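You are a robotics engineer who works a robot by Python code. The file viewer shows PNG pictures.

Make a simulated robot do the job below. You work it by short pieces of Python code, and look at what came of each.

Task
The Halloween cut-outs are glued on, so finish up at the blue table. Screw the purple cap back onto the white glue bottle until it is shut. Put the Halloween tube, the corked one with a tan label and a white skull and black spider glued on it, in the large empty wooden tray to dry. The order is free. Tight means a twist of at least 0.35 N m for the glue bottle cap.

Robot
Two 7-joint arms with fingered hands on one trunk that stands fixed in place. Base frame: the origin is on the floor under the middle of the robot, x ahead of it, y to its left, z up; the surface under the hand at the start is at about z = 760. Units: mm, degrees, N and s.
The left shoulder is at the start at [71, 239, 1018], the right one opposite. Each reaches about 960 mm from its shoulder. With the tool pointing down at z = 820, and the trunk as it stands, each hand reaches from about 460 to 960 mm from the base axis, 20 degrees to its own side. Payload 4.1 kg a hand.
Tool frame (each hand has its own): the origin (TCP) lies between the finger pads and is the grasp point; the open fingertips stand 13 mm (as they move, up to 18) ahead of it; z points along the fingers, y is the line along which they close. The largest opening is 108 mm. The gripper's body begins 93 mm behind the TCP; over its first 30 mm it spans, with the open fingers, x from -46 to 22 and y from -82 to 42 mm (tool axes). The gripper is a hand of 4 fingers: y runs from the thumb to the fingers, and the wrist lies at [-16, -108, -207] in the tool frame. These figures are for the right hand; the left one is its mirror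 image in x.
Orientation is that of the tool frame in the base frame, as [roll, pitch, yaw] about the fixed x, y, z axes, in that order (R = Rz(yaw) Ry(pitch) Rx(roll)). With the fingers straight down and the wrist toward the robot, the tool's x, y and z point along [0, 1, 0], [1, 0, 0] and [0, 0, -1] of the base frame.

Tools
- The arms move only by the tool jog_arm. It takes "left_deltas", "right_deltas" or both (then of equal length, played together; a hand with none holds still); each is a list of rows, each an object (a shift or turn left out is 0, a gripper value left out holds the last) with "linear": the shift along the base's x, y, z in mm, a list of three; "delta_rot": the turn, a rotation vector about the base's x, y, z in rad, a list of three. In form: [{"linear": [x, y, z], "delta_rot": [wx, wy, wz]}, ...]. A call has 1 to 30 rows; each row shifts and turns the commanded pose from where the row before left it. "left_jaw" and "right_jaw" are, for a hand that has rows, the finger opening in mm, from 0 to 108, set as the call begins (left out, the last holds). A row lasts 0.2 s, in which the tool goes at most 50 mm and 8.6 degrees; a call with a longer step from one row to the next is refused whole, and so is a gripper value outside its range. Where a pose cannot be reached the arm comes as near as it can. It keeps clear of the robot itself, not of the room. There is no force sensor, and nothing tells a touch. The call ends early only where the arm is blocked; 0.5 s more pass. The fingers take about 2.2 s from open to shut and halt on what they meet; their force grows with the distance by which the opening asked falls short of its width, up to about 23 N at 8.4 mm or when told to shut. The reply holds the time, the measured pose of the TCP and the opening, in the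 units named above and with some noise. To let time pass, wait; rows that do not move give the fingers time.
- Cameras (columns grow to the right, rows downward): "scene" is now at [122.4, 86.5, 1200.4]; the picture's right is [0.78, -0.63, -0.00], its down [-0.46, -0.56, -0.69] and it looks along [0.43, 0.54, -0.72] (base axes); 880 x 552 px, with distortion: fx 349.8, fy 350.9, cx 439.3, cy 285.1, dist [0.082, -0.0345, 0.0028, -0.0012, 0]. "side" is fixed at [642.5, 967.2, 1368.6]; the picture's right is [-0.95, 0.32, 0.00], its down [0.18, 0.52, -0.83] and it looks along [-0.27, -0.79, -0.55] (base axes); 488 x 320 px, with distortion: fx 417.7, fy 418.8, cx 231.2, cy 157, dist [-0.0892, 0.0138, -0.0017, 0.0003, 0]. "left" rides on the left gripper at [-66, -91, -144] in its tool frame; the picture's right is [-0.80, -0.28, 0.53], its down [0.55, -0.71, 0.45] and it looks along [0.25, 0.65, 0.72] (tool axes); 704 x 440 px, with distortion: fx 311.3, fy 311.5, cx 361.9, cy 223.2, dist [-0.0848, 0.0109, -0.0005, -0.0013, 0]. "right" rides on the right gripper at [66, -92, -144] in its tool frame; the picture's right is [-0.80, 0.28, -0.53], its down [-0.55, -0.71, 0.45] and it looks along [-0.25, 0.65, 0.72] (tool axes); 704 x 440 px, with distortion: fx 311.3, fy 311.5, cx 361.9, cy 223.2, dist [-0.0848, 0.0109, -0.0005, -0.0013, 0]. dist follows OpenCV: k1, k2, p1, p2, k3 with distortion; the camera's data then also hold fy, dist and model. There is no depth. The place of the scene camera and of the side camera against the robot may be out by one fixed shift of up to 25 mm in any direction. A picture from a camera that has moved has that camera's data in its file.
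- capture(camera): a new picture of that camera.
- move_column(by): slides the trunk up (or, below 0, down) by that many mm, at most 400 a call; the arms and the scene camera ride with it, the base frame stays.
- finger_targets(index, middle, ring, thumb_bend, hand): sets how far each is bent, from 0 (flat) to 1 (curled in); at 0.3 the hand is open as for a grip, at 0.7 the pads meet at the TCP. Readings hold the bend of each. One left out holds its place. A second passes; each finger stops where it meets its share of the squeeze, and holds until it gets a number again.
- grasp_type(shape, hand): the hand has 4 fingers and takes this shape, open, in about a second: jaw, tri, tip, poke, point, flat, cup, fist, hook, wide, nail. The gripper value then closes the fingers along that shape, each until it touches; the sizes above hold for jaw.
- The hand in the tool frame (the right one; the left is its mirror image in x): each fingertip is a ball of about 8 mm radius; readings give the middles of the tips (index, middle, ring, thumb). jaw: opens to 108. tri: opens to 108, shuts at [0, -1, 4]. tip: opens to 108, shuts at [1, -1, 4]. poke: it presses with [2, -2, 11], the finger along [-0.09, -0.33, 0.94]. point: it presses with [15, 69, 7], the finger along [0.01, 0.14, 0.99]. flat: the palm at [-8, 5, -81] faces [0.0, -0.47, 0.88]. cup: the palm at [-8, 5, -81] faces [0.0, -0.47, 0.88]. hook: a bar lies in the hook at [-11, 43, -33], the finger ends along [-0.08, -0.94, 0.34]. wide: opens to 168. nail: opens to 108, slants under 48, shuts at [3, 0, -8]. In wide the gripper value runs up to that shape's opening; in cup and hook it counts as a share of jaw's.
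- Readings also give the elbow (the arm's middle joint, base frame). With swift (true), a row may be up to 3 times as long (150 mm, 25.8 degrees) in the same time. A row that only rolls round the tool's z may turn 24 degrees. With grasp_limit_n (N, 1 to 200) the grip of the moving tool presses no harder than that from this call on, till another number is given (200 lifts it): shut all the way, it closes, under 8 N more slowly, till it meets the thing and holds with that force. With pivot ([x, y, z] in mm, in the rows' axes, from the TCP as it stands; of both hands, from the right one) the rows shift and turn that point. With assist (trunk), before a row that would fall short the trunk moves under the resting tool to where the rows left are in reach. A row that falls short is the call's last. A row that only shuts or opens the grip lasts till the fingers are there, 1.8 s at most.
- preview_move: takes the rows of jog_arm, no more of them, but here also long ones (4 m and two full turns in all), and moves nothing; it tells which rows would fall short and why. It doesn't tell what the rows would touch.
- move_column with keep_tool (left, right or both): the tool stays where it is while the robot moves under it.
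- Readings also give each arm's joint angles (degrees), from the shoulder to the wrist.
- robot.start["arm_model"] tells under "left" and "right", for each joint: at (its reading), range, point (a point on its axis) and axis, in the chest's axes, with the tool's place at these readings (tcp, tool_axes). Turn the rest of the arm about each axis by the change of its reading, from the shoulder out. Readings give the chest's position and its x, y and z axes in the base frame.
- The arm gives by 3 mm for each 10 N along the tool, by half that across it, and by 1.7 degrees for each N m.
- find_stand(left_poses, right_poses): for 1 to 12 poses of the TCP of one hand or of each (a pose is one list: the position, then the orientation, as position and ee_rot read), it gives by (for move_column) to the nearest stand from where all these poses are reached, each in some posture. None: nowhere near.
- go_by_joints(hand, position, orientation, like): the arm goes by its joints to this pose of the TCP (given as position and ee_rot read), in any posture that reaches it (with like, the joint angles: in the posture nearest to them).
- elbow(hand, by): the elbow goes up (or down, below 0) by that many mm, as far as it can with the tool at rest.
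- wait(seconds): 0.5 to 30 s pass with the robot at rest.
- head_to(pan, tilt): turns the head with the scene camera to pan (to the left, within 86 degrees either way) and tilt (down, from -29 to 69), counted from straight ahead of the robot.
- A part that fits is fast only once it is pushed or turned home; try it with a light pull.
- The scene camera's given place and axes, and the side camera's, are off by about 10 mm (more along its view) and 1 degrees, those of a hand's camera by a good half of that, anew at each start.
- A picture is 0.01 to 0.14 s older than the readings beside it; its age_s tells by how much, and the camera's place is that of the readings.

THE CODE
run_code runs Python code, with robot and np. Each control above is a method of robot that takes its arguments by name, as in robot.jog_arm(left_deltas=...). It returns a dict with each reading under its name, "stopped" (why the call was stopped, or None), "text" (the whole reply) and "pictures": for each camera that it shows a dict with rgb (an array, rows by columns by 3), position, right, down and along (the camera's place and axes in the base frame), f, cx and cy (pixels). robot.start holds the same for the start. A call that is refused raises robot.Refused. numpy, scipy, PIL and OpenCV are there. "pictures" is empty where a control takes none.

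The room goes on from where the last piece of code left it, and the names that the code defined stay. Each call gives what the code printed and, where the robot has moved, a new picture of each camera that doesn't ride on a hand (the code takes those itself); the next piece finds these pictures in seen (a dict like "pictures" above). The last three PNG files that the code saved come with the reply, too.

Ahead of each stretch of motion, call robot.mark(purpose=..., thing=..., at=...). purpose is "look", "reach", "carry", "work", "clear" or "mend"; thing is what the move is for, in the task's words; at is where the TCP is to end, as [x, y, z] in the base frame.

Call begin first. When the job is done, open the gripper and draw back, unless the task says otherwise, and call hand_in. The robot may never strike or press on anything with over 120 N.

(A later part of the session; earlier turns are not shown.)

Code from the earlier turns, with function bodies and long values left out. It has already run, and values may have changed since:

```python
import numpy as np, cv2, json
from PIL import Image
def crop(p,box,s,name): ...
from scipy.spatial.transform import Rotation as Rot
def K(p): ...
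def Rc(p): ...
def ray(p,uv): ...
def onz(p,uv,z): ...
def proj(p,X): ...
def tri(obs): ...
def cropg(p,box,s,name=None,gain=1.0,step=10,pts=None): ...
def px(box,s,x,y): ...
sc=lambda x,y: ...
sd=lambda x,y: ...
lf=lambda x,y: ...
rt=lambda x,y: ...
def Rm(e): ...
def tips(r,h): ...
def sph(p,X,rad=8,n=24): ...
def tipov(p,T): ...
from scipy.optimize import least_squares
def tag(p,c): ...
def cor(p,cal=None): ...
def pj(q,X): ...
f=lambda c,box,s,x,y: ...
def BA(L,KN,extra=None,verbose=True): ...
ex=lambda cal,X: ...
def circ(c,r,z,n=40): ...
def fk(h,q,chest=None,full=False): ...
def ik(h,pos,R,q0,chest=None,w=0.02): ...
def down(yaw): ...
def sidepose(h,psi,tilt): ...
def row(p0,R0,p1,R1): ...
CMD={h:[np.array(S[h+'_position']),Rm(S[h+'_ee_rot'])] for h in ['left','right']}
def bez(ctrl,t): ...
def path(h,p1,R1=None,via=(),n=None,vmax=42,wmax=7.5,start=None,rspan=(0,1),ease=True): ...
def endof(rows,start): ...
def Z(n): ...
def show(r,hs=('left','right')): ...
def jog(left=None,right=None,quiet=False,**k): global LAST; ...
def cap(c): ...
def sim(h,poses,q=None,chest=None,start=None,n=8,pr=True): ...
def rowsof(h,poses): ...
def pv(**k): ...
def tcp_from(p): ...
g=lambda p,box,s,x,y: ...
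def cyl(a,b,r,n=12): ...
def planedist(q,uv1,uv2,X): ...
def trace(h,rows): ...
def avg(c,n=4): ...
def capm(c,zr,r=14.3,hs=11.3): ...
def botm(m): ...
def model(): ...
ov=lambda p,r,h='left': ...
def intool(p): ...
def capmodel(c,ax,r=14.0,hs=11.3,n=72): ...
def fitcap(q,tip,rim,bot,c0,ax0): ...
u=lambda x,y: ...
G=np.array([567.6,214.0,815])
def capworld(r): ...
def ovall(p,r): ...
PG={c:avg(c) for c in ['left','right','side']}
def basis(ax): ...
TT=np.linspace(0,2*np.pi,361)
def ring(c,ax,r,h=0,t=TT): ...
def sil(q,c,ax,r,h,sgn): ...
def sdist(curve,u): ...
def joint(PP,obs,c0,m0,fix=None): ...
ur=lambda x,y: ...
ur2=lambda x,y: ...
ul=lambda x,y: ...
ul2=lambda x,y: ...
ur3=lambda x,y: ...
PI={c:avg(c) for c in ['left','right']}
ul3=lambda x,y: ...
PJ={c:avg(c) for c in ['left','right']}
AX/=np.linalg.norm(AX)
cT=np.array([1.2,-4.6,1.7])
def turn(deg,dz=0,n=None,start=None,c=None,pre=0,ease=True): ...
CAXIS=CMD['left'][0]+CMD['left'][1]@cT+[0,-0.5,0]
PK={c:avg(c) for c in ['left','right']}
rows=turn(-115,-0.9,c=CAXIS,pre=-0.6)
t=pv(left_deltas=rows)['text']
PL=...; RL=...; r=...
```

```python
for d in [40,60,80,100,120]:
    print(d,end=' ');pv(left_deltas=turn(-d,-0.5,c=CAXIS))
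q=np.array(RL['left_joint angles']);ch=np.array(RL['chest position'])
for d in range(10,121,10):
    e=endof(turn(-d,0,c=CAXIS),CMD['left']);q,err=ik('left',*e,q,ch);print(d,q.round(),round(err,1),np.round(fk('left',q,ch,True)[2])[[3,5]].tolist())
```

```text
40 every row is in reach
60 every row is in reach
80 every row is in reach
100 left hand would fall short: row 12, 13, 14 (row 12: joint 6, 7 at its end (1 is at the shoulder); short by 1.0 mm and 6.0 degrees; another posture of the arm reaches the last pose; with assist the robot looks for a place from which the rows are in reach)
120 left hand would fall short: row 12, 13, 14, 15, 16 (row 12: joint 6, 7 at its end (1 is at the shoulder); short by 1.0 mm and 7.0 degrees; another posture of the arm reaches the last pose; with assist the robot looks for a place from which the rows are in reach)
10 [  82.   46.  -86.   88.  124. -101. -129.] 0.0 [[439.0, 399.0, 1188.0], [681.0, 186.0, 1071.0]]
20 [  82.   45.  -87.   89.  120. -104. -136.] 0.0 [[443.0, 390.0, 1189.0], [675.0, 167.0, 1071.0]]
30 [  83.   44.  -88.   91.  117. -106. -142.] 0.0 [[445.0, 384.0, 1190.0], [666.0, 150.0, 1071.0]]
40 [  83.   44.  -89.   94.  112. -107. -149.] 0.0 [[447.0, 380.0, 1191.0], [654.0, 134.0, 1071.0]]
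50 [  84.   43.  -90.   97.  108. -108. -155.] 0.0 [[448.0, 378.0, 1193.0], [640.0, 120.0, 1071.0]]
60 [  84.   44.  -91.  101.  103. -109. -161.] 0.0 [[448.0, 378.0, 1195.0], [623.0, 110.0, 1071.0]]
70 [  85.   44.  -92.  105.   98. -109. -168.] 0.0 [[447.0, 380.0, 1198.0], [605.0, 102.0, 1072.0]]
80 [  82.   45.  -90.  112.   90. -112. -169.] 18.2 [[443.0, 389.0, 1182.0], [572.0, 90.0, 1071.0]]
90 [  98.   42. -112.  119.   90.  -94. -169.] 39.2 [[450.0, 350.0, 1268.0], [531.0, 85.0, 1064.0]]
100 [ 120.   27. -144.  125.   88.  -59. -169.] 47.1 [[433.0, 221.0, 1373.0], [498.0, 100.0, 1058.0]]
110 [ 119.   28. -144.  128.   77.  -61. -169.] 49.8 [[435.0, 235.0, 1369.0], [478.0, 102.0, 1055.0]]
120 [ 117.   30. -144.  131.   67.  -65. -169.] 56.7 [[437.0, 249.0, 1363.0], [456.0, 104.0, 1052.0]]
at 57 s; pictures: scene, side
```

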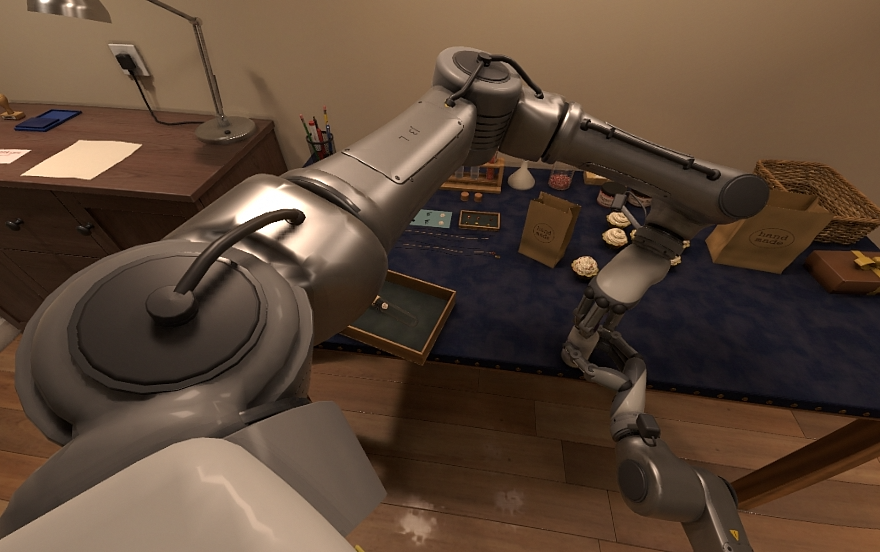

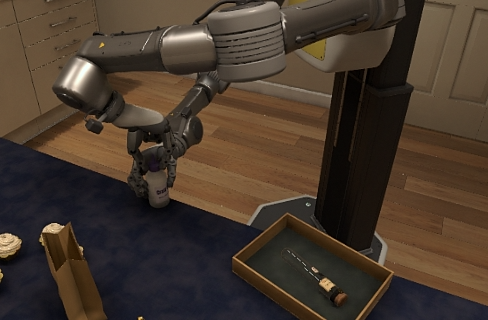

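```python
rows=Z(2)+turn(135,-2.6,c=CAXIS)
t=pv(left_deltas=rows)['text']
if t.startswith('every'):
    robot.mark(purpose='reach',thing='purple cap',at=endof(rows,CMD['left'])[0].tolist())
    r=jog(left=rows,left_jaw=46);show(r,['right'])
    PM={c:avg(c) for c in ['left','right']};RM=r
    cropg(PM['left'],(300,210,500,400),5.5,'a.png',1.5,10)
    cropg(PM['right'],(240,160,420,340),6,'b.png',1.8,10)
```

```text
every row is in reach
clock 63.1 stopped None chest [4.8, 2.5, 1168.4]
left [570.1, 205.7, 866.6] [178.2, 0.1, 50.4] w 46.9 err [ 0.4 -0.9 -1.4] [-0.13 -0.12  0.42] 
   tips [[-9.6, 31.1, 3.9], [9.4, 31.1, 4.6], [27.5, -7.7, -60.2], [3.0, -31.0, 3.3]] bend [0.53, 0.53, 0.95, 0.52] 
   q [56.2, 73.2, -76.5, 128.2, 44.5, -41.9, 45.4] elbow [293.8, 562.0, 1147.2]
clock 63.1 stopped None chest [4.8, 2.5, 1168.4]
right [566.0, 214.8, 816.2] [-179.0, -85.1, 87.3] w 36.2 err [-1.6  0.8  1.2] [0.1  0.08 0.3 ] 
   tips [[9.1, 24.7, 4.3], [-8.5, 24.7, 3.9], [-27.6, 26.0, 0.8], [-1.3, -28.2, 2.3]] bend [0.57, 0.57, 0.57, 0.55] 
   q [28.1, 11.7, -48.4, 78.6, -138.4, 1.8, -106.0] elbow [276.3, -278.6, 844.6]
at 63 s; pictures: scene, side, a.png, b.png
```

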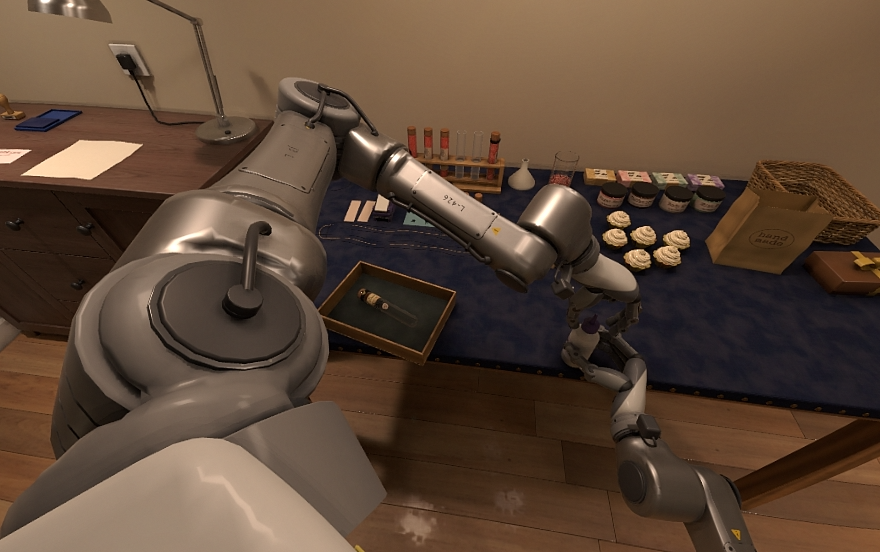

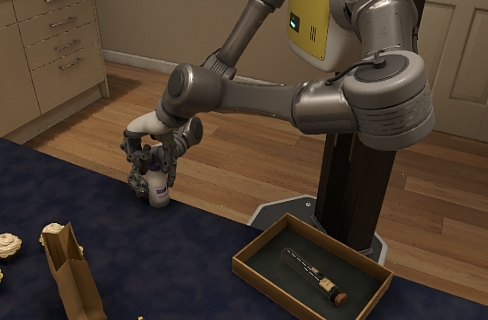

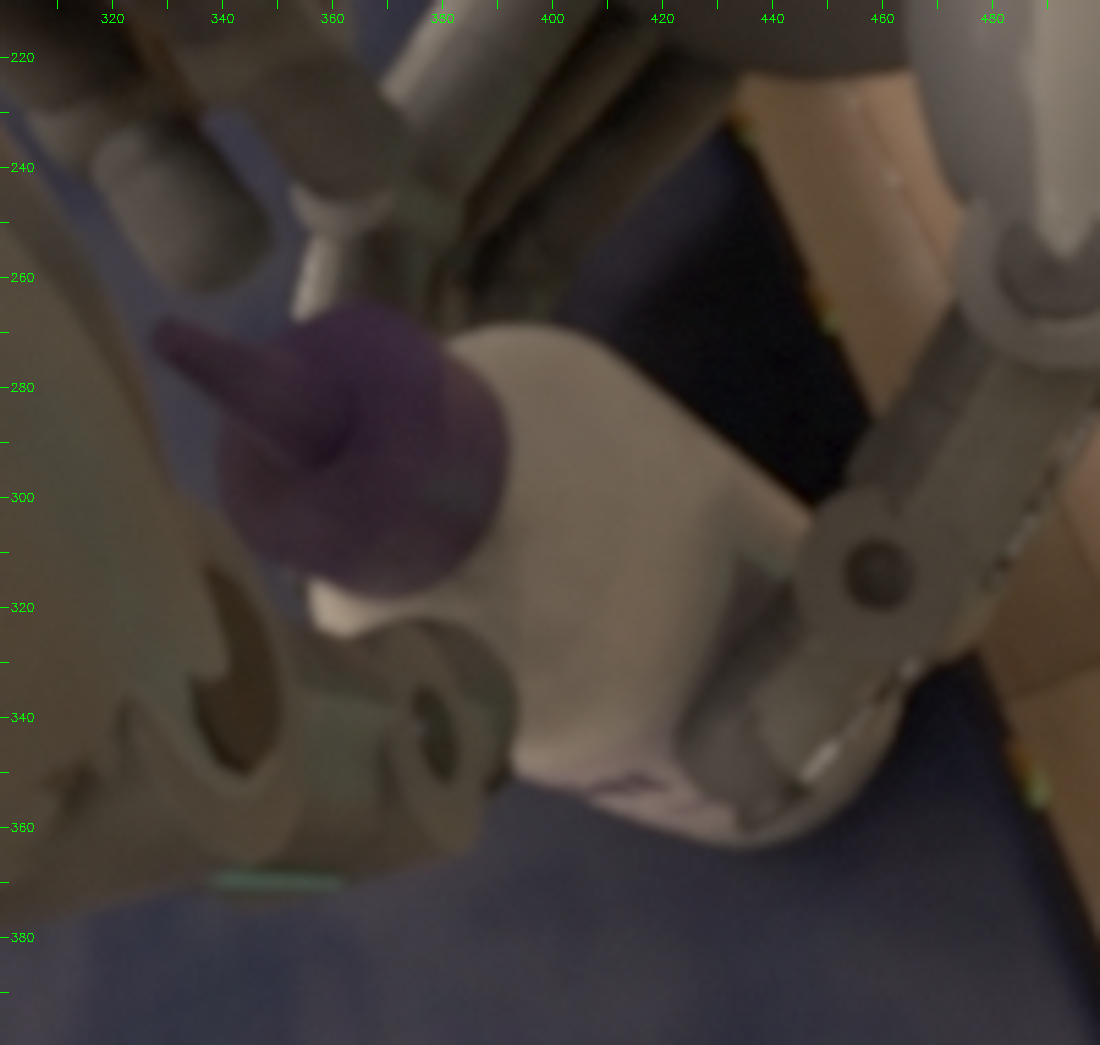

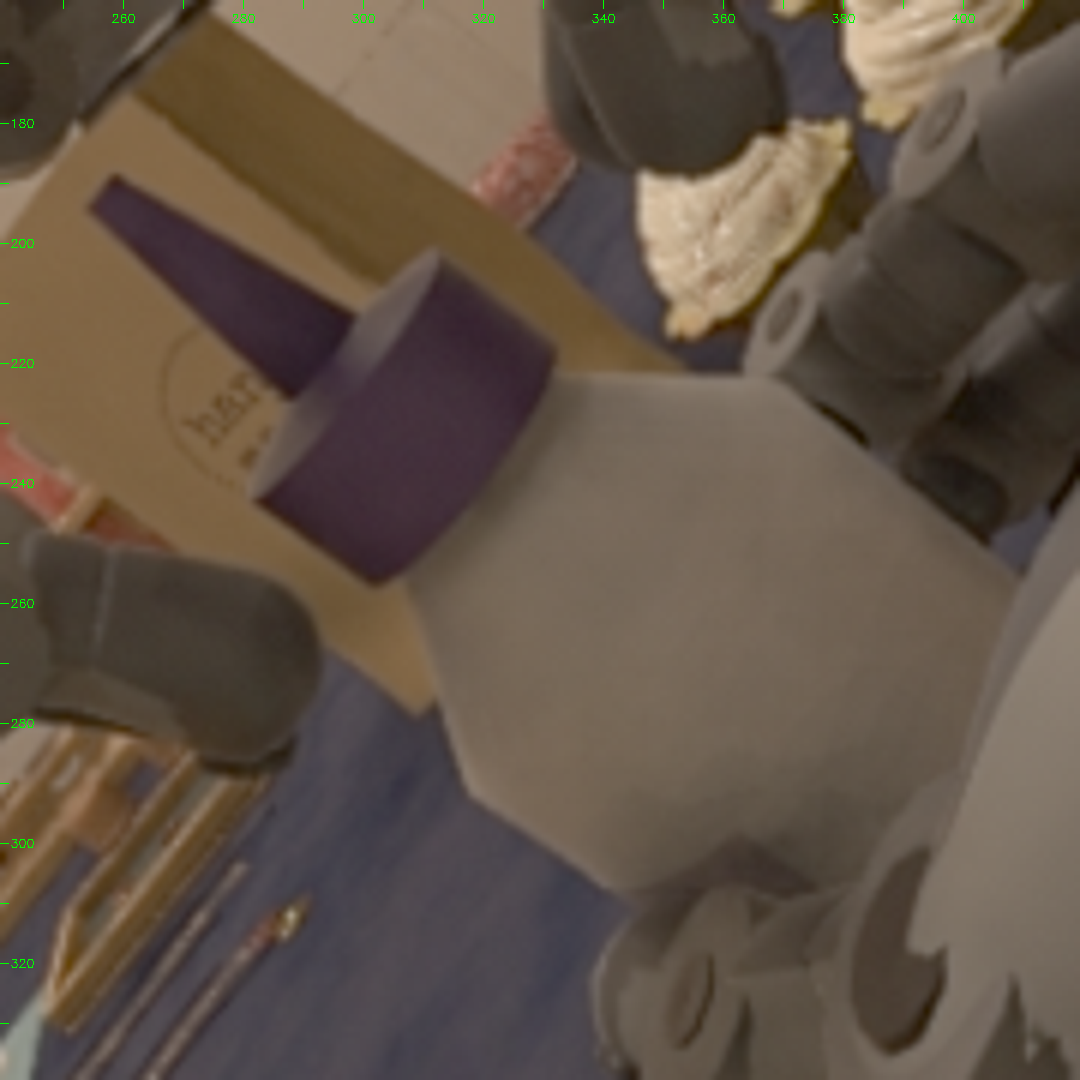

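```python
def gray(p): return cv2.cvtColor((255*(np.asarray(p['rgb'],float)/255)**(1/1.5)).astype(np.uint8),cv2.COLOR_RGB2GRAY)
mask=np.zeros((440,704),np.uint8)
cv2.fillPoly(mask,[np.array([[150,440],[130,330],[200,300],[270,270],[300,290],[310,330],[330,350],[330,440]])],255)
cv2.fillPoly(mask,[np.array([[385,0],[704,0],[704,110],[480,105],[420,140],[385,175]])],255)
cv2.fillPoly(mask,[np.array([[400,400],[520,330],[560,440],[380,440]])],255)
Q0=cor(PM['right']);g0=gray(PM['right']);F0=cv2.goodFeaturesToTrack(g0,300,0.01,5,mask=mask)
def depthpt(uv):
    o,d=ray(Q0,uv);s=(775-o[2])/d[2] if d[2]<-0.02 else 1e9
    sw=(1560-o[0]-o[1])/(d[0]+d[1]) if d[0]+d[1]>0 else 1e9
    return o+d*min(s,sw)
X0=np.array([depthpt(u_) for u_ in F0[:,0]])
def rgive(p):
    F1,st,_=cv2.calcOpticalFlowPyrLK(g0,gray(p),F0,None,winSize=(15,15),maxLevel=2);ok=st[:,0]==1
    def res(x):
        R=Rot.from_rotvec(np.radians(x[3:])).as_matrix();q=dict(Q0);q['position']=G+R@(Q0['position']-G)+x[:3];q['right'],q['down'],q['along']=Rc(Q0)@R.T
        return np.r_[(pj(q,X0[ok])-F1[ok,0]).ravel()/0.2,x[:3]/3]
    s=least_squares(res,np.zeros(6),loss='cauchy');return s.x.round(2),round(float(np.median(abs(s.fun))*0.2),2)
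for n,p in [('G',PG),('I',PI),('J',PJ),('K',PK),('L',PL)]: print(n,rgive(p['right']))
cropg(PM['right'],(0,0,704,440),1.5,'c.png',1.6,0,pts=F0[:,0])
robot.mark(purpose='work',thing='purple cap',at=CMD['left'][0].tolist())
r=jog(left=Z(1),left_jaw=0,grasp_limit_n=200)
p=avg('right',2);print('closed',rgive(p));PN0={'left':avg('left',2),'right':p}
r=jog(left=turn(-55,-0.5,c=CAXIS));show(r,['right'])
PN={c:avg(c) for c in ['left','right']};RN=r;print(rgive(PN['right']))
cropg(PN['left'],(300,210,500,400),5.5,'a.png',1.5,10)
cropg(PN['right'],(240,160,420,340),6,'b.png',1.8,10)
```

```text
G (array([-0.11, -0.29, -0.54, -0.08,  0.07,  0.01]), 0.08)
I (array([-0.14,  0.04, -1.02, -0.13,  0.1 ,  0.04]), 0.1)
J (array([ 0.15, -0.02,  0.32,  0.01, -0.04,  0.01]), 0.07)
K (array([ 0.18,  0.09, -0.48, -0.07,  0.17, -0.01]), 0.07)
L (array([ 0.28, -0.09, -0.73, -0.12,  0.11, -0.03]), 0.09)
clock 65.0 stopped None chest [4.8, 2.6, 1168.1]
left [570.3, 205.9, 866.4] [178.2, 0.0, 50.4] w 21.3 err [ 0.6 -0.7 -1.6] [-0.05 -0.18  0.42] 
   tips [[-10.1, 13.4, 3.9], [10.0, 11.9, 3.7], [27.5, -7.7, -60.2], [1.9, -27.6, 2.8]] bend [0.66, 0.67, 0.95, 0.56] 
   q [56.2, 73.2, -76.5, 128.2, 44.5, -41.9, 45.2] elbow [293.8, 562.0, 1147.2]
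closed (array([-0.15, -0.01, -0.51, -0.08,  0.04,  0.02]), 0.09)
clock 67.3 stopped None chest [5.0, 2.5, 1168.1]
left [565.0, 206.1, 864.7] [176.9, 0.3, -4.0] w 14.4 err [-0.2  0.5 -2.9] [-0.67 -0.24  1.02] 
   tips [[-7.2, 12.0, 3.5], [8.9, 10.5, 4.6], [27.0, -4.5, -69.9], [0.9, -23.2, 3.1]] bend [0.67, 0.68, 1.0, 0.58] 
   q [69.8, 68.8, -78.1, 109.4, 119.5, -47.9, -54.9] elbow [338.5, 524.5, 1182.9]
clock 67.3 stopped None chest [5.0, 2.5, 1168.1]
right [567.9, 212.3, 815.6] [-179.7, -85.0, 87.1] w 35.7 err [ 0.3 -1.7  0.6] [ 0.    0.03 -0.6 ] 
   tips [[9.9, 24.1, 3.9], [-9.4, 24.6, 2.2], [-26.6, 25.2, 0.2], [-1.8, -28.6, 3.6]] bend [0.59, 0.58, 0.58, 0.55] 
   q [27.1, 10.9, -47.3, 78.6, -137.8, 2.3, -108.3] elbow [270.8, -272.0, 838.1]
(array([ 0.91, -0.04, -1.39, -0.17, -0.01, -0.64]), 0.13)
at 67 s; pictures: scene, side, c.png, a.png, b.png
```

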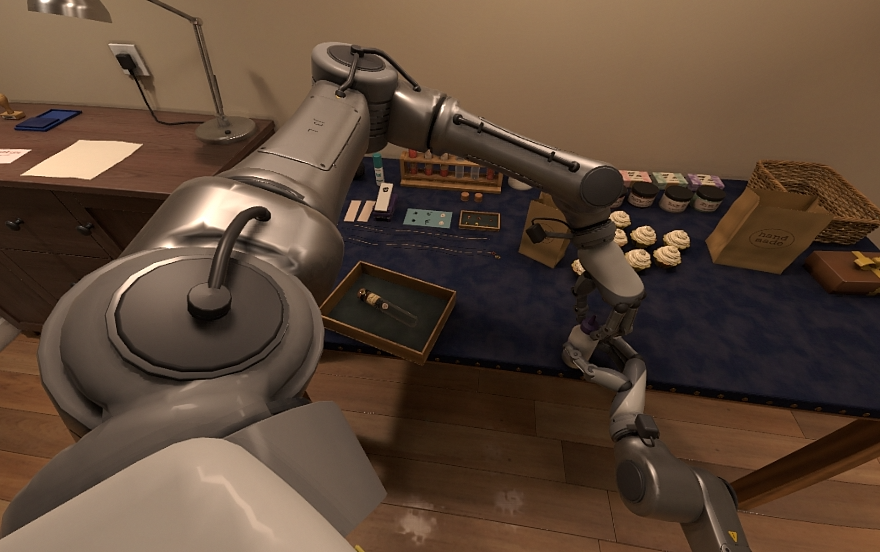

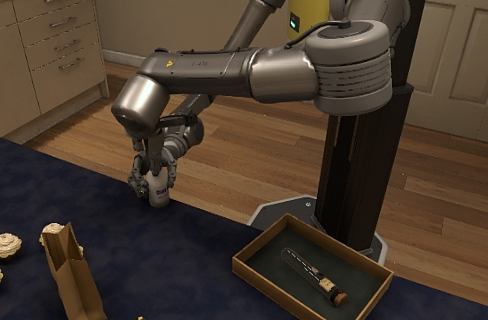

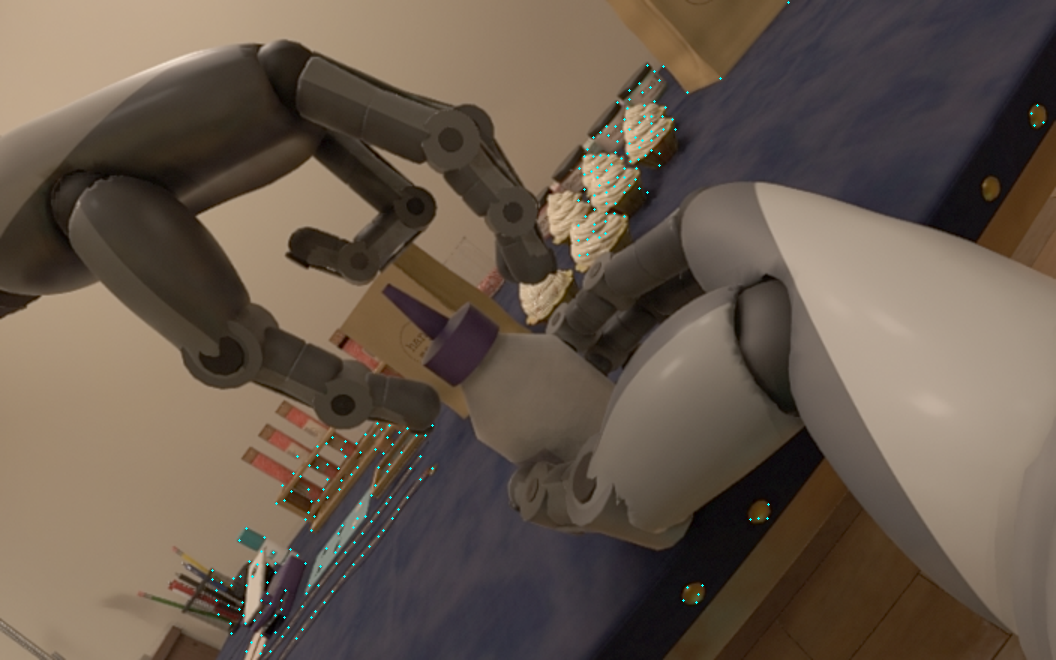

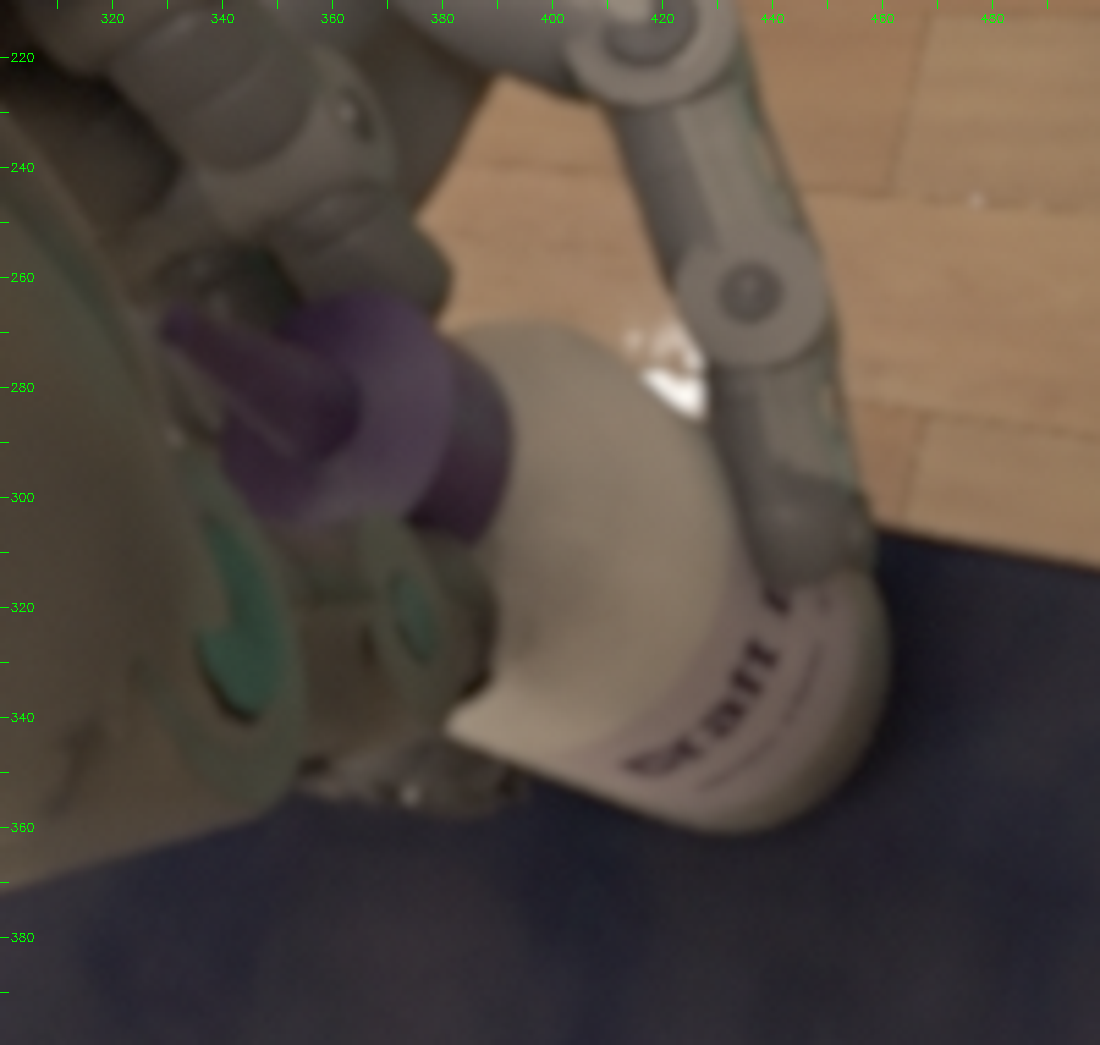

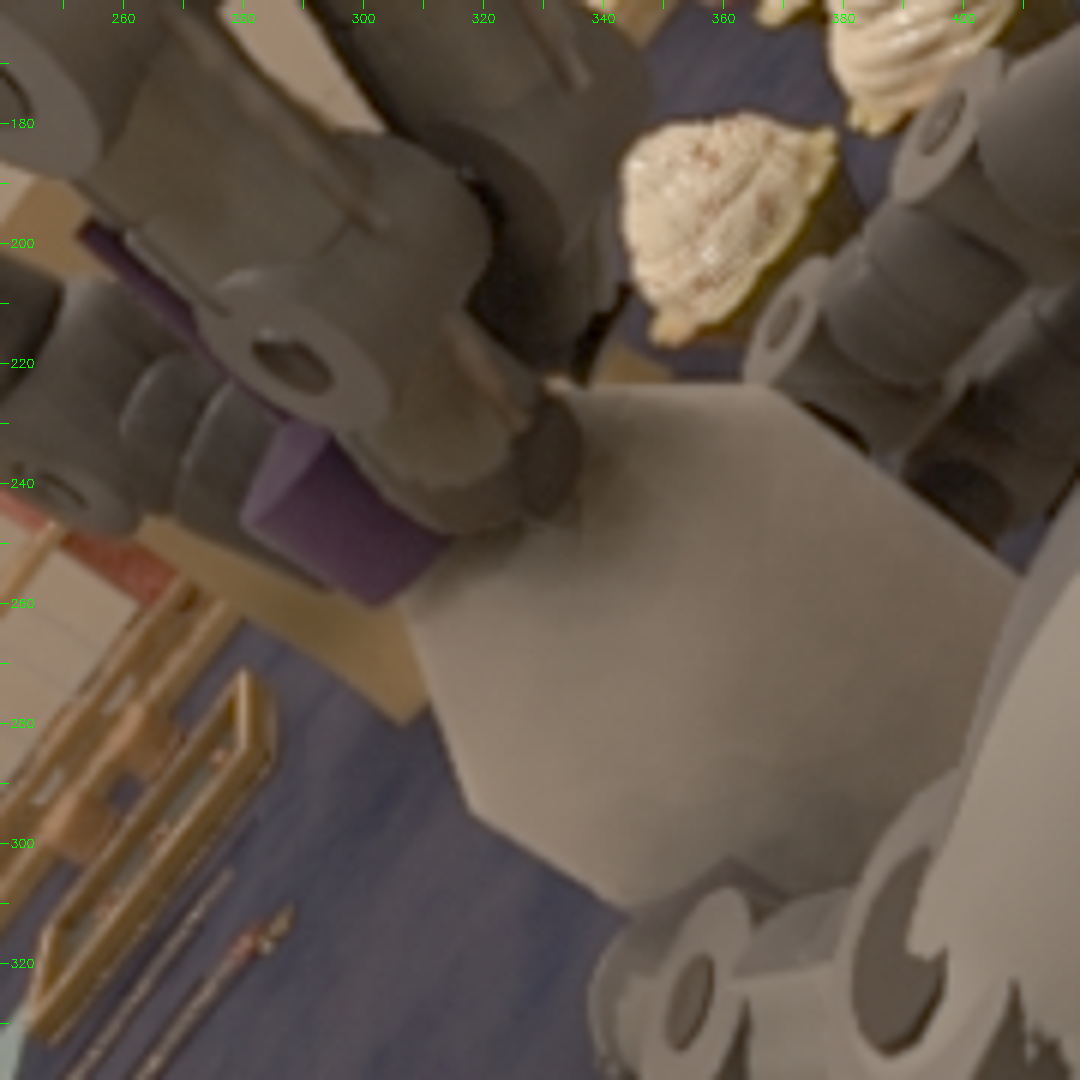

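```python
rows=turn(-16,0,n=5,c=CAXIS)
robot.mark(purpose='work',thing='purple cap',at=endof(rows,CMD['left'])[0].tolist())
r=jog(left=rows);show(r,['right'])
PO={c:avg(c) for c in ['left','right']};RO=r;print(rgive(PO['right']))
cropg(PO['left'],(300,210,500,400),5.5,'a.png',1.5,10)
cropg(PO['right'],(240,160,420,340),6,'b.png',1.8,10)
```

```text
clock 68.8 stopped None chest [5.3, 2.5, 1168.1]
left [565.1, 204.3, 867.1] [176.4, 0.3, -20.7] w 14.5 err [ 1.1 -1.8 -0.5] [-0.9   0.05  0.32] 
   tips [[-7.2, 12.0, 3.5], [10.9, 9.7, 4.1], [27.0, -4.5, -69.9], [0.9, -23.2, 3.1]] bend [0.67, 0.69, 1.0, 0.58] 
   q [69.0, 63.9, -73.6, 101.9, 125.5, -62.3, -71.7] elbow [356.7, 508.2, 1168.4]
clock 68.8 stopped None chest [5.3, 2.5, 1168.1]
right [566.0, 215.0, 815.5] [-179.6, -85.1, 87.4] w 32.9 err [-1.6  1.   0.5] [ 0.1   0.03 -0.2 ] 
   tips [[8.1, 20.6, 3.1], [-9.9, 22.3, 2.8], [-27.3, 23.2, -0.2], [-0.8, -22.1, 1.9]] bend [0.61, 0.6, 0.59, 0.57] 
   q [27.6, 11.1, -48.0, 78.4, -137.5, 1.9, -107.8] elbow [272.9, -273.0, 839.8]
(array([ 0.04,  1.7 , -1.95, -0.09,  0.06, -0.22]), 0.15)
at 69 s; pictures: scene, side, a.png, b.png
```

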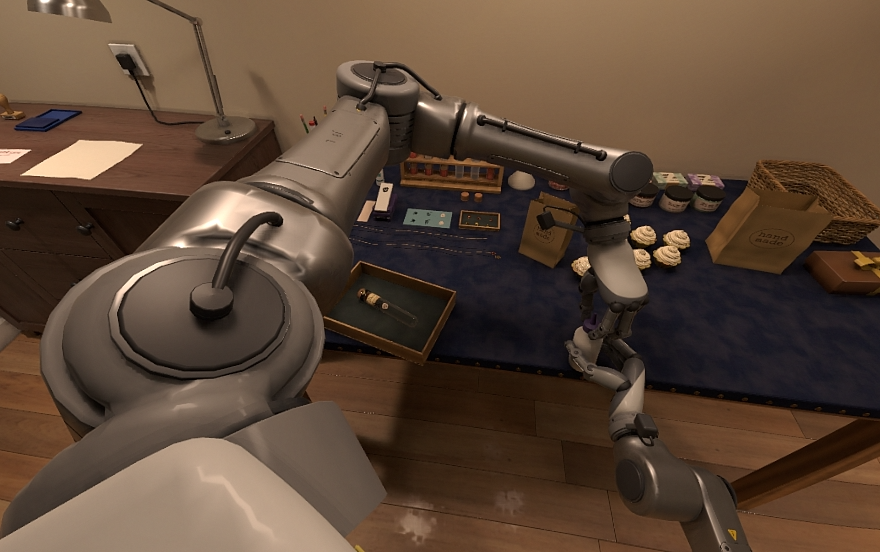

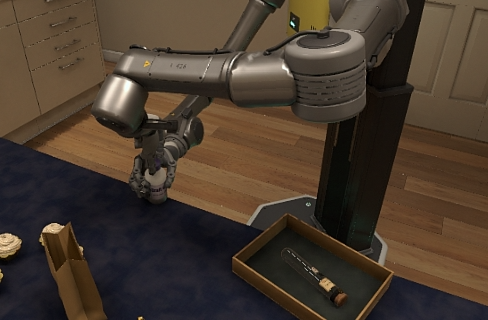

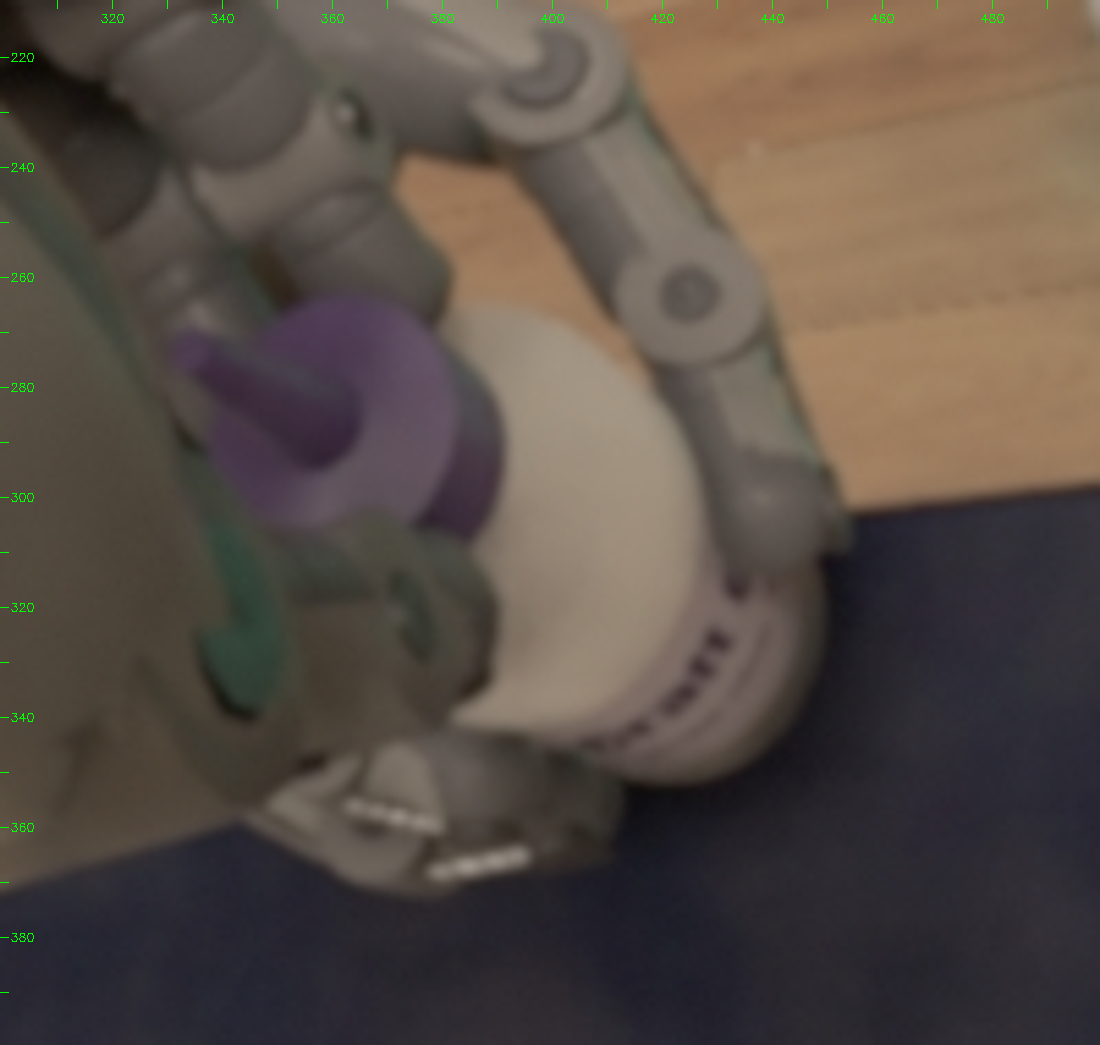

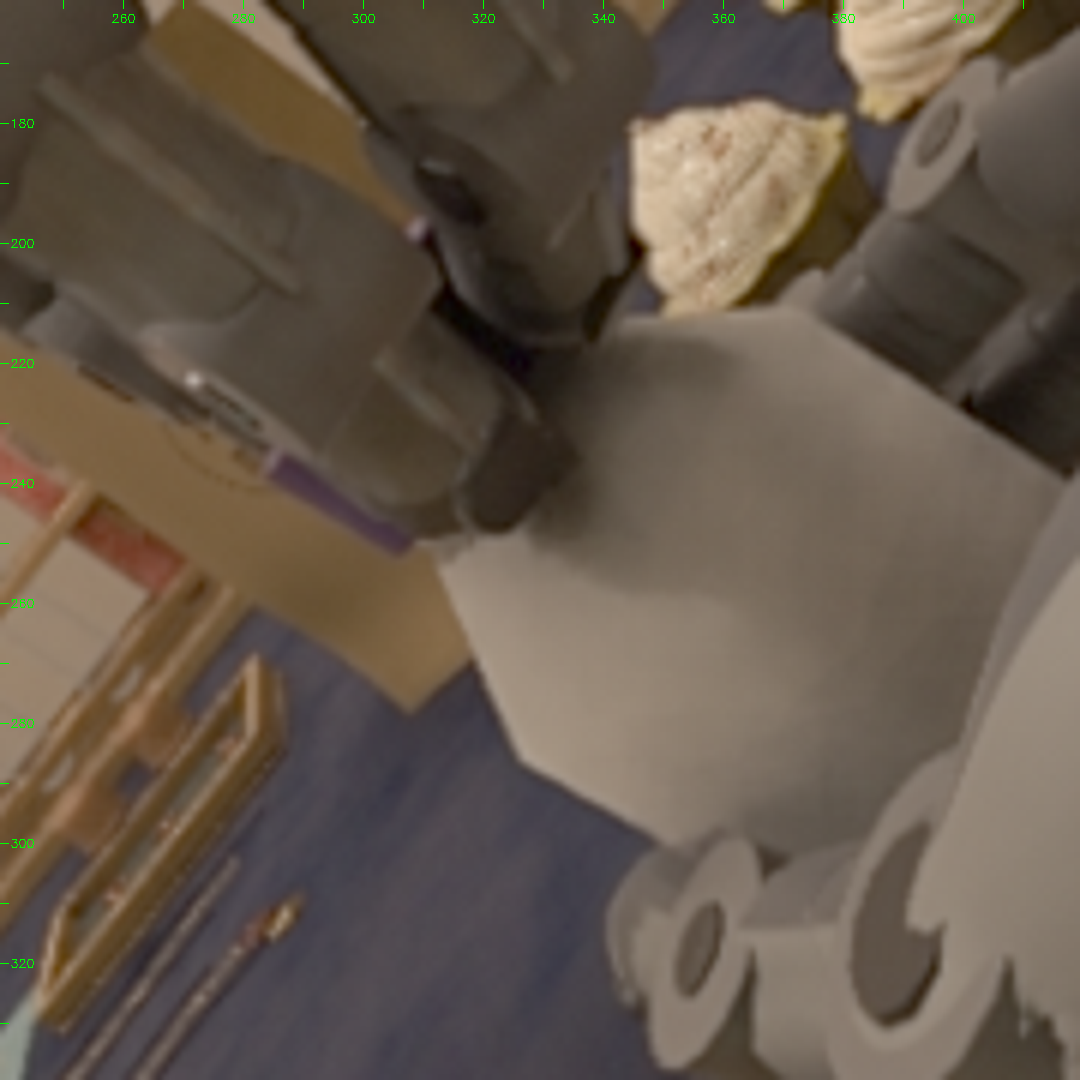

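```python
PO['side']=avg('side');PO['scene']=avg('scene')
a=cropg(PG['side'],(120,140,190,220),9,None,1.5,10);b=cropg(PO['side'],(120,140,190,220),9,None,1.5,10);Image.fromarray(np.hstack([a,b])).save('a.png')
cropg(PO['scene'],(545,295,665,400),9,'b.png',1.8,10)
cropg(PO['right'],(200,100,560,440),3,'c.png',1.8,20)
```

```text
at 69 s; pictures: a.png, b.png, c.png
```

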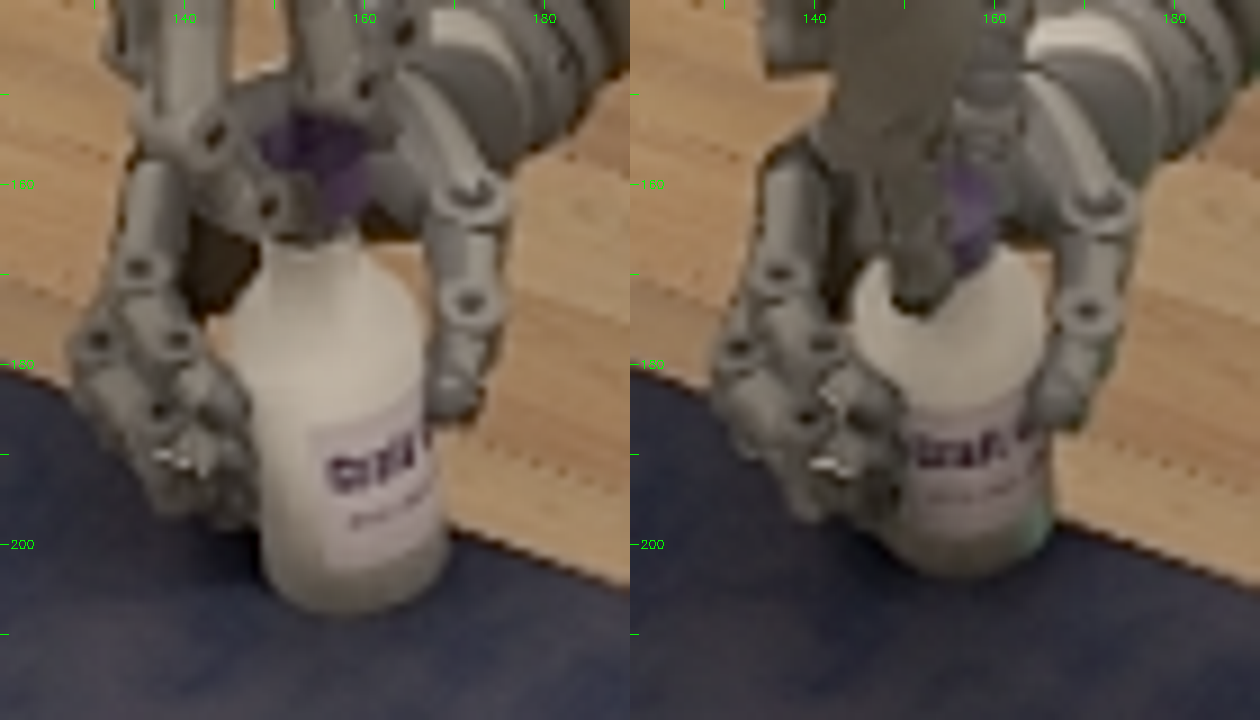

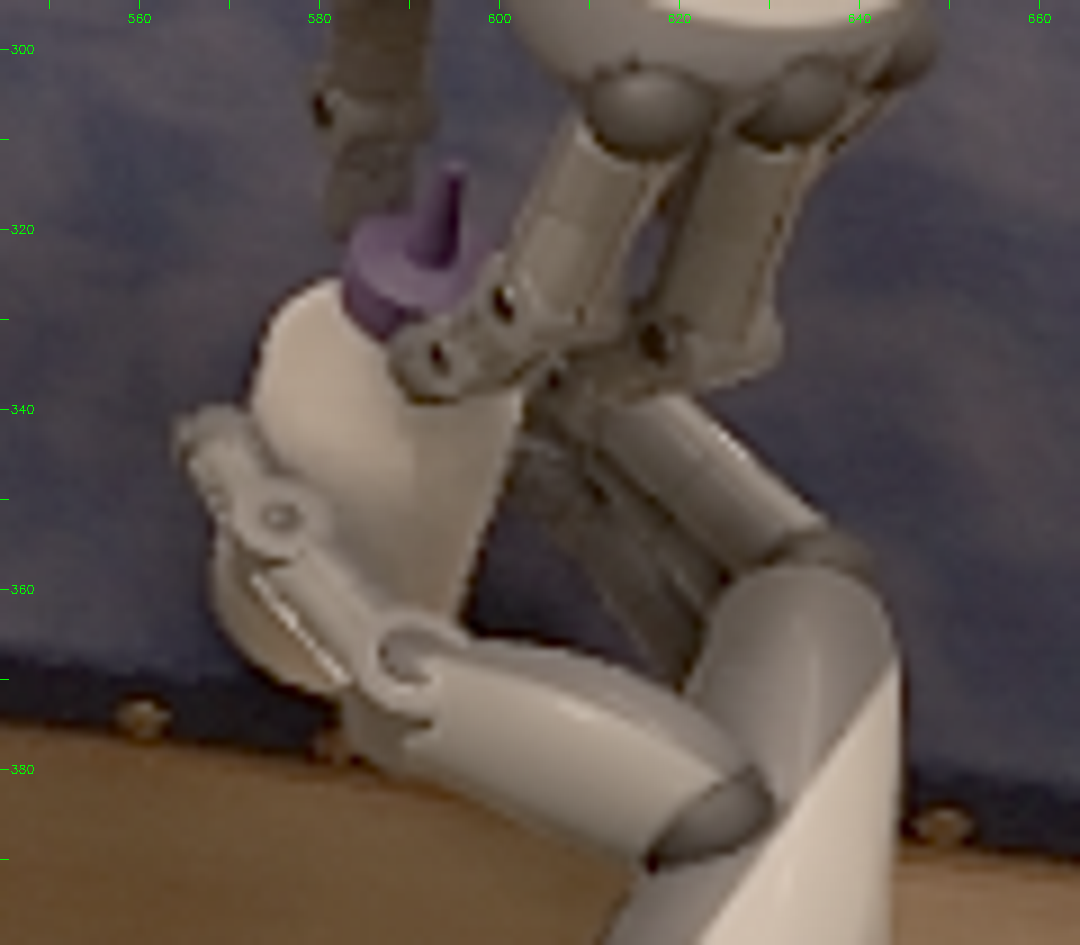

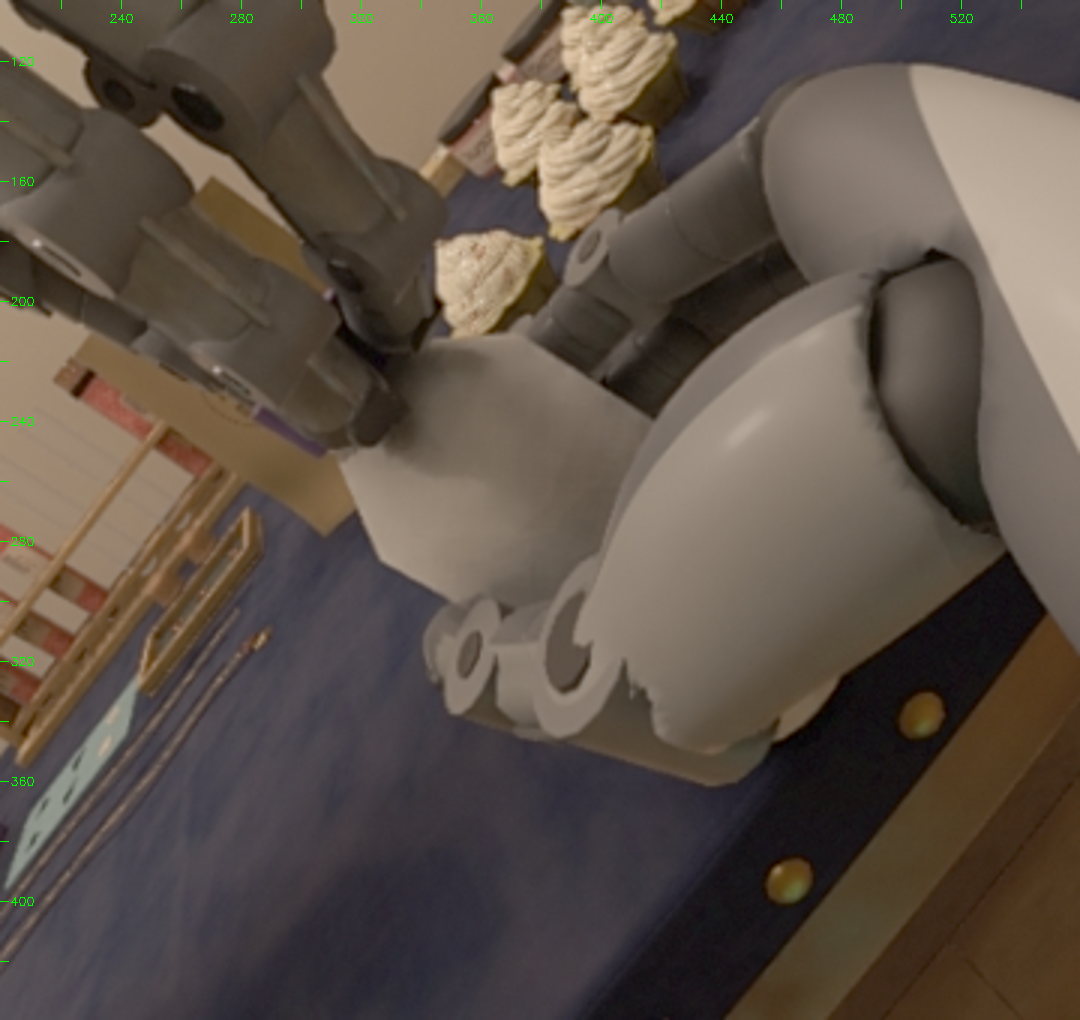

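```python
GE={'top':(13.8,1.9),'bot':(13.8,-10.5),'neck':(11.7,-11.6),'sh':(23.5,-27.8),'base':(23.5,-102),'foot':(21,-105)}
def fitb(PP,obs,m0,pr=True):
    Q={c:cor(PP[c]) for c in set(o[0] for o in obs)};cs=sorted(Q)
    def un(x):
        q={}
        for i,c in enumerate(cs): q[c]=dict(Q[c]);q[c]['position']=Q[c]['position']+x[5+3*i:8+3*i]
        return x[:3],basis(np.r_[x[3:5]/50,1])[0],q
    def res(x):
        mm,a,q=un(x);r=[]
        for c,kind,n,u in obs:
            u=np.array(u)
            if kind=='tip': r+=list((pj(q[c],mm+(GE['top'][1]+25.3)*a)[0]-u)/1.2)
            elif kind=='on': r.append(sdist(pj(q[c],ring(mm,a,*GE[n])),u)/.7)
            elif kind in '+-': r+=list((sil(q[c],mm,a,*GE[n],1 if kind=='+' else -1)-u)/.7)
            else:
                s=1 if kind=='L+' else -1;r.append(sdist(np.array([sil(q[c],mm,a,*GE['sh'],s),sil(q[c],mm,a,*GE['base'],s)]),u)/.7)
        return np.r_[r,x[5:]/1.2]
    s=least_squares(res,np.r_[m0,0,0,np.zeros(3*len(cs))],loss='soft_l1');mm,a,q=un(s.x)
    if pr: print('mouth',mm.round(1),'axis',a.round(3),'lean',round(np.degrees(np.arccos(a[2])),1),'foot',(mm-105*a).round(1),s.fun.round(1))
    q={**{c:cor(PP[c]) for c in PP},**q}
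    return mm,a,{c:pj(qq,np.vstack([ring(mm,a,*GE[n],t=TT[::9]) for n in GE])) for c,qq in q.items()}
ul=lambda x,y:px((300,210),5.5,x,y);ur=lambda x,y:px((240,160),6,x,y)
ob=[('left','tip','',ul(190,352))]+[('left','on','top',ul(*a)) for a in [(458,410),(430,335),(350,295),(210,450),(250,510),(420,505)]]+[('left','on','bot',ul(*a)) for a in [(505,450),(490,390),(485,520)]]+[('left','on','sh',ul(*a)) for a in [(500,303),(455,718)]]+[('left','on','base',ul(*a)) for a in [(828,625),(790,730),(680,787)]]
ob+=[('right','+','sh',ur(790,308)),('right','-','sh',ur(522,765)),('right','-','neck',ur(435,552)),('right','L+','',ur(1065,475)),('right','L-','',ur(660,842)),('right','-','bot',ur(405,553)),('right','-','top',ur(268,468))]
mb,ab,pts=fitb(PO,ob,np.array([567,208,865.]))
cropg(PO['left'],(300,210,500,400),5.5,'a.png',1.5,10,pts=pts['left'])
cropg(PO['right'],(240,160,520,400),4,'b.png',1.8,10,pts=pts['right'])
a=cropg(PO['side'],(120,140,190,220),9,None,1.5,10,pts=pts['side']);b=cropg(PO['scene'],(550,300,630,380),9,None,1.8,10,pts=pts['scene']);Image.fromarray(np.hstack([a,b])).save('c.png')
print(tips(RO,'right').round(1),tips(RO,'left').round(1))
```

```text
mouth [565.5 203.1 868. ] axis [0.003 0.12  0.993] lean 6.9 foot [565.2 190.5 763.7] [-0.3 -0.6  0.9 -0.2  0.  -0.3 -6.5 -0.8 -0.3 -0.8 -0.5 -0.2  0.3  0.2
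  0.1 -0.3  5.  -1.3 -0.6 -0.3 -1.5 -1.9 -0.3 -0.5 -0.1  1.4  2.2  3.1
  1.7  0.1  1.7 -1.7 -0.1 -1.7]
[[586.7 218.  823.3]
 [588.4 216.1 805.4]
 [589.1 211.6 788.3]
 [544.  217.7 814.6]] [[554.  195.4 864.4]
 [571.8 191.2 863.6]
 [593.8 202.9 936.4]
 [574.  225.5 862.5]]
at 69 s; pictures: a.png, b.png, c.png
```

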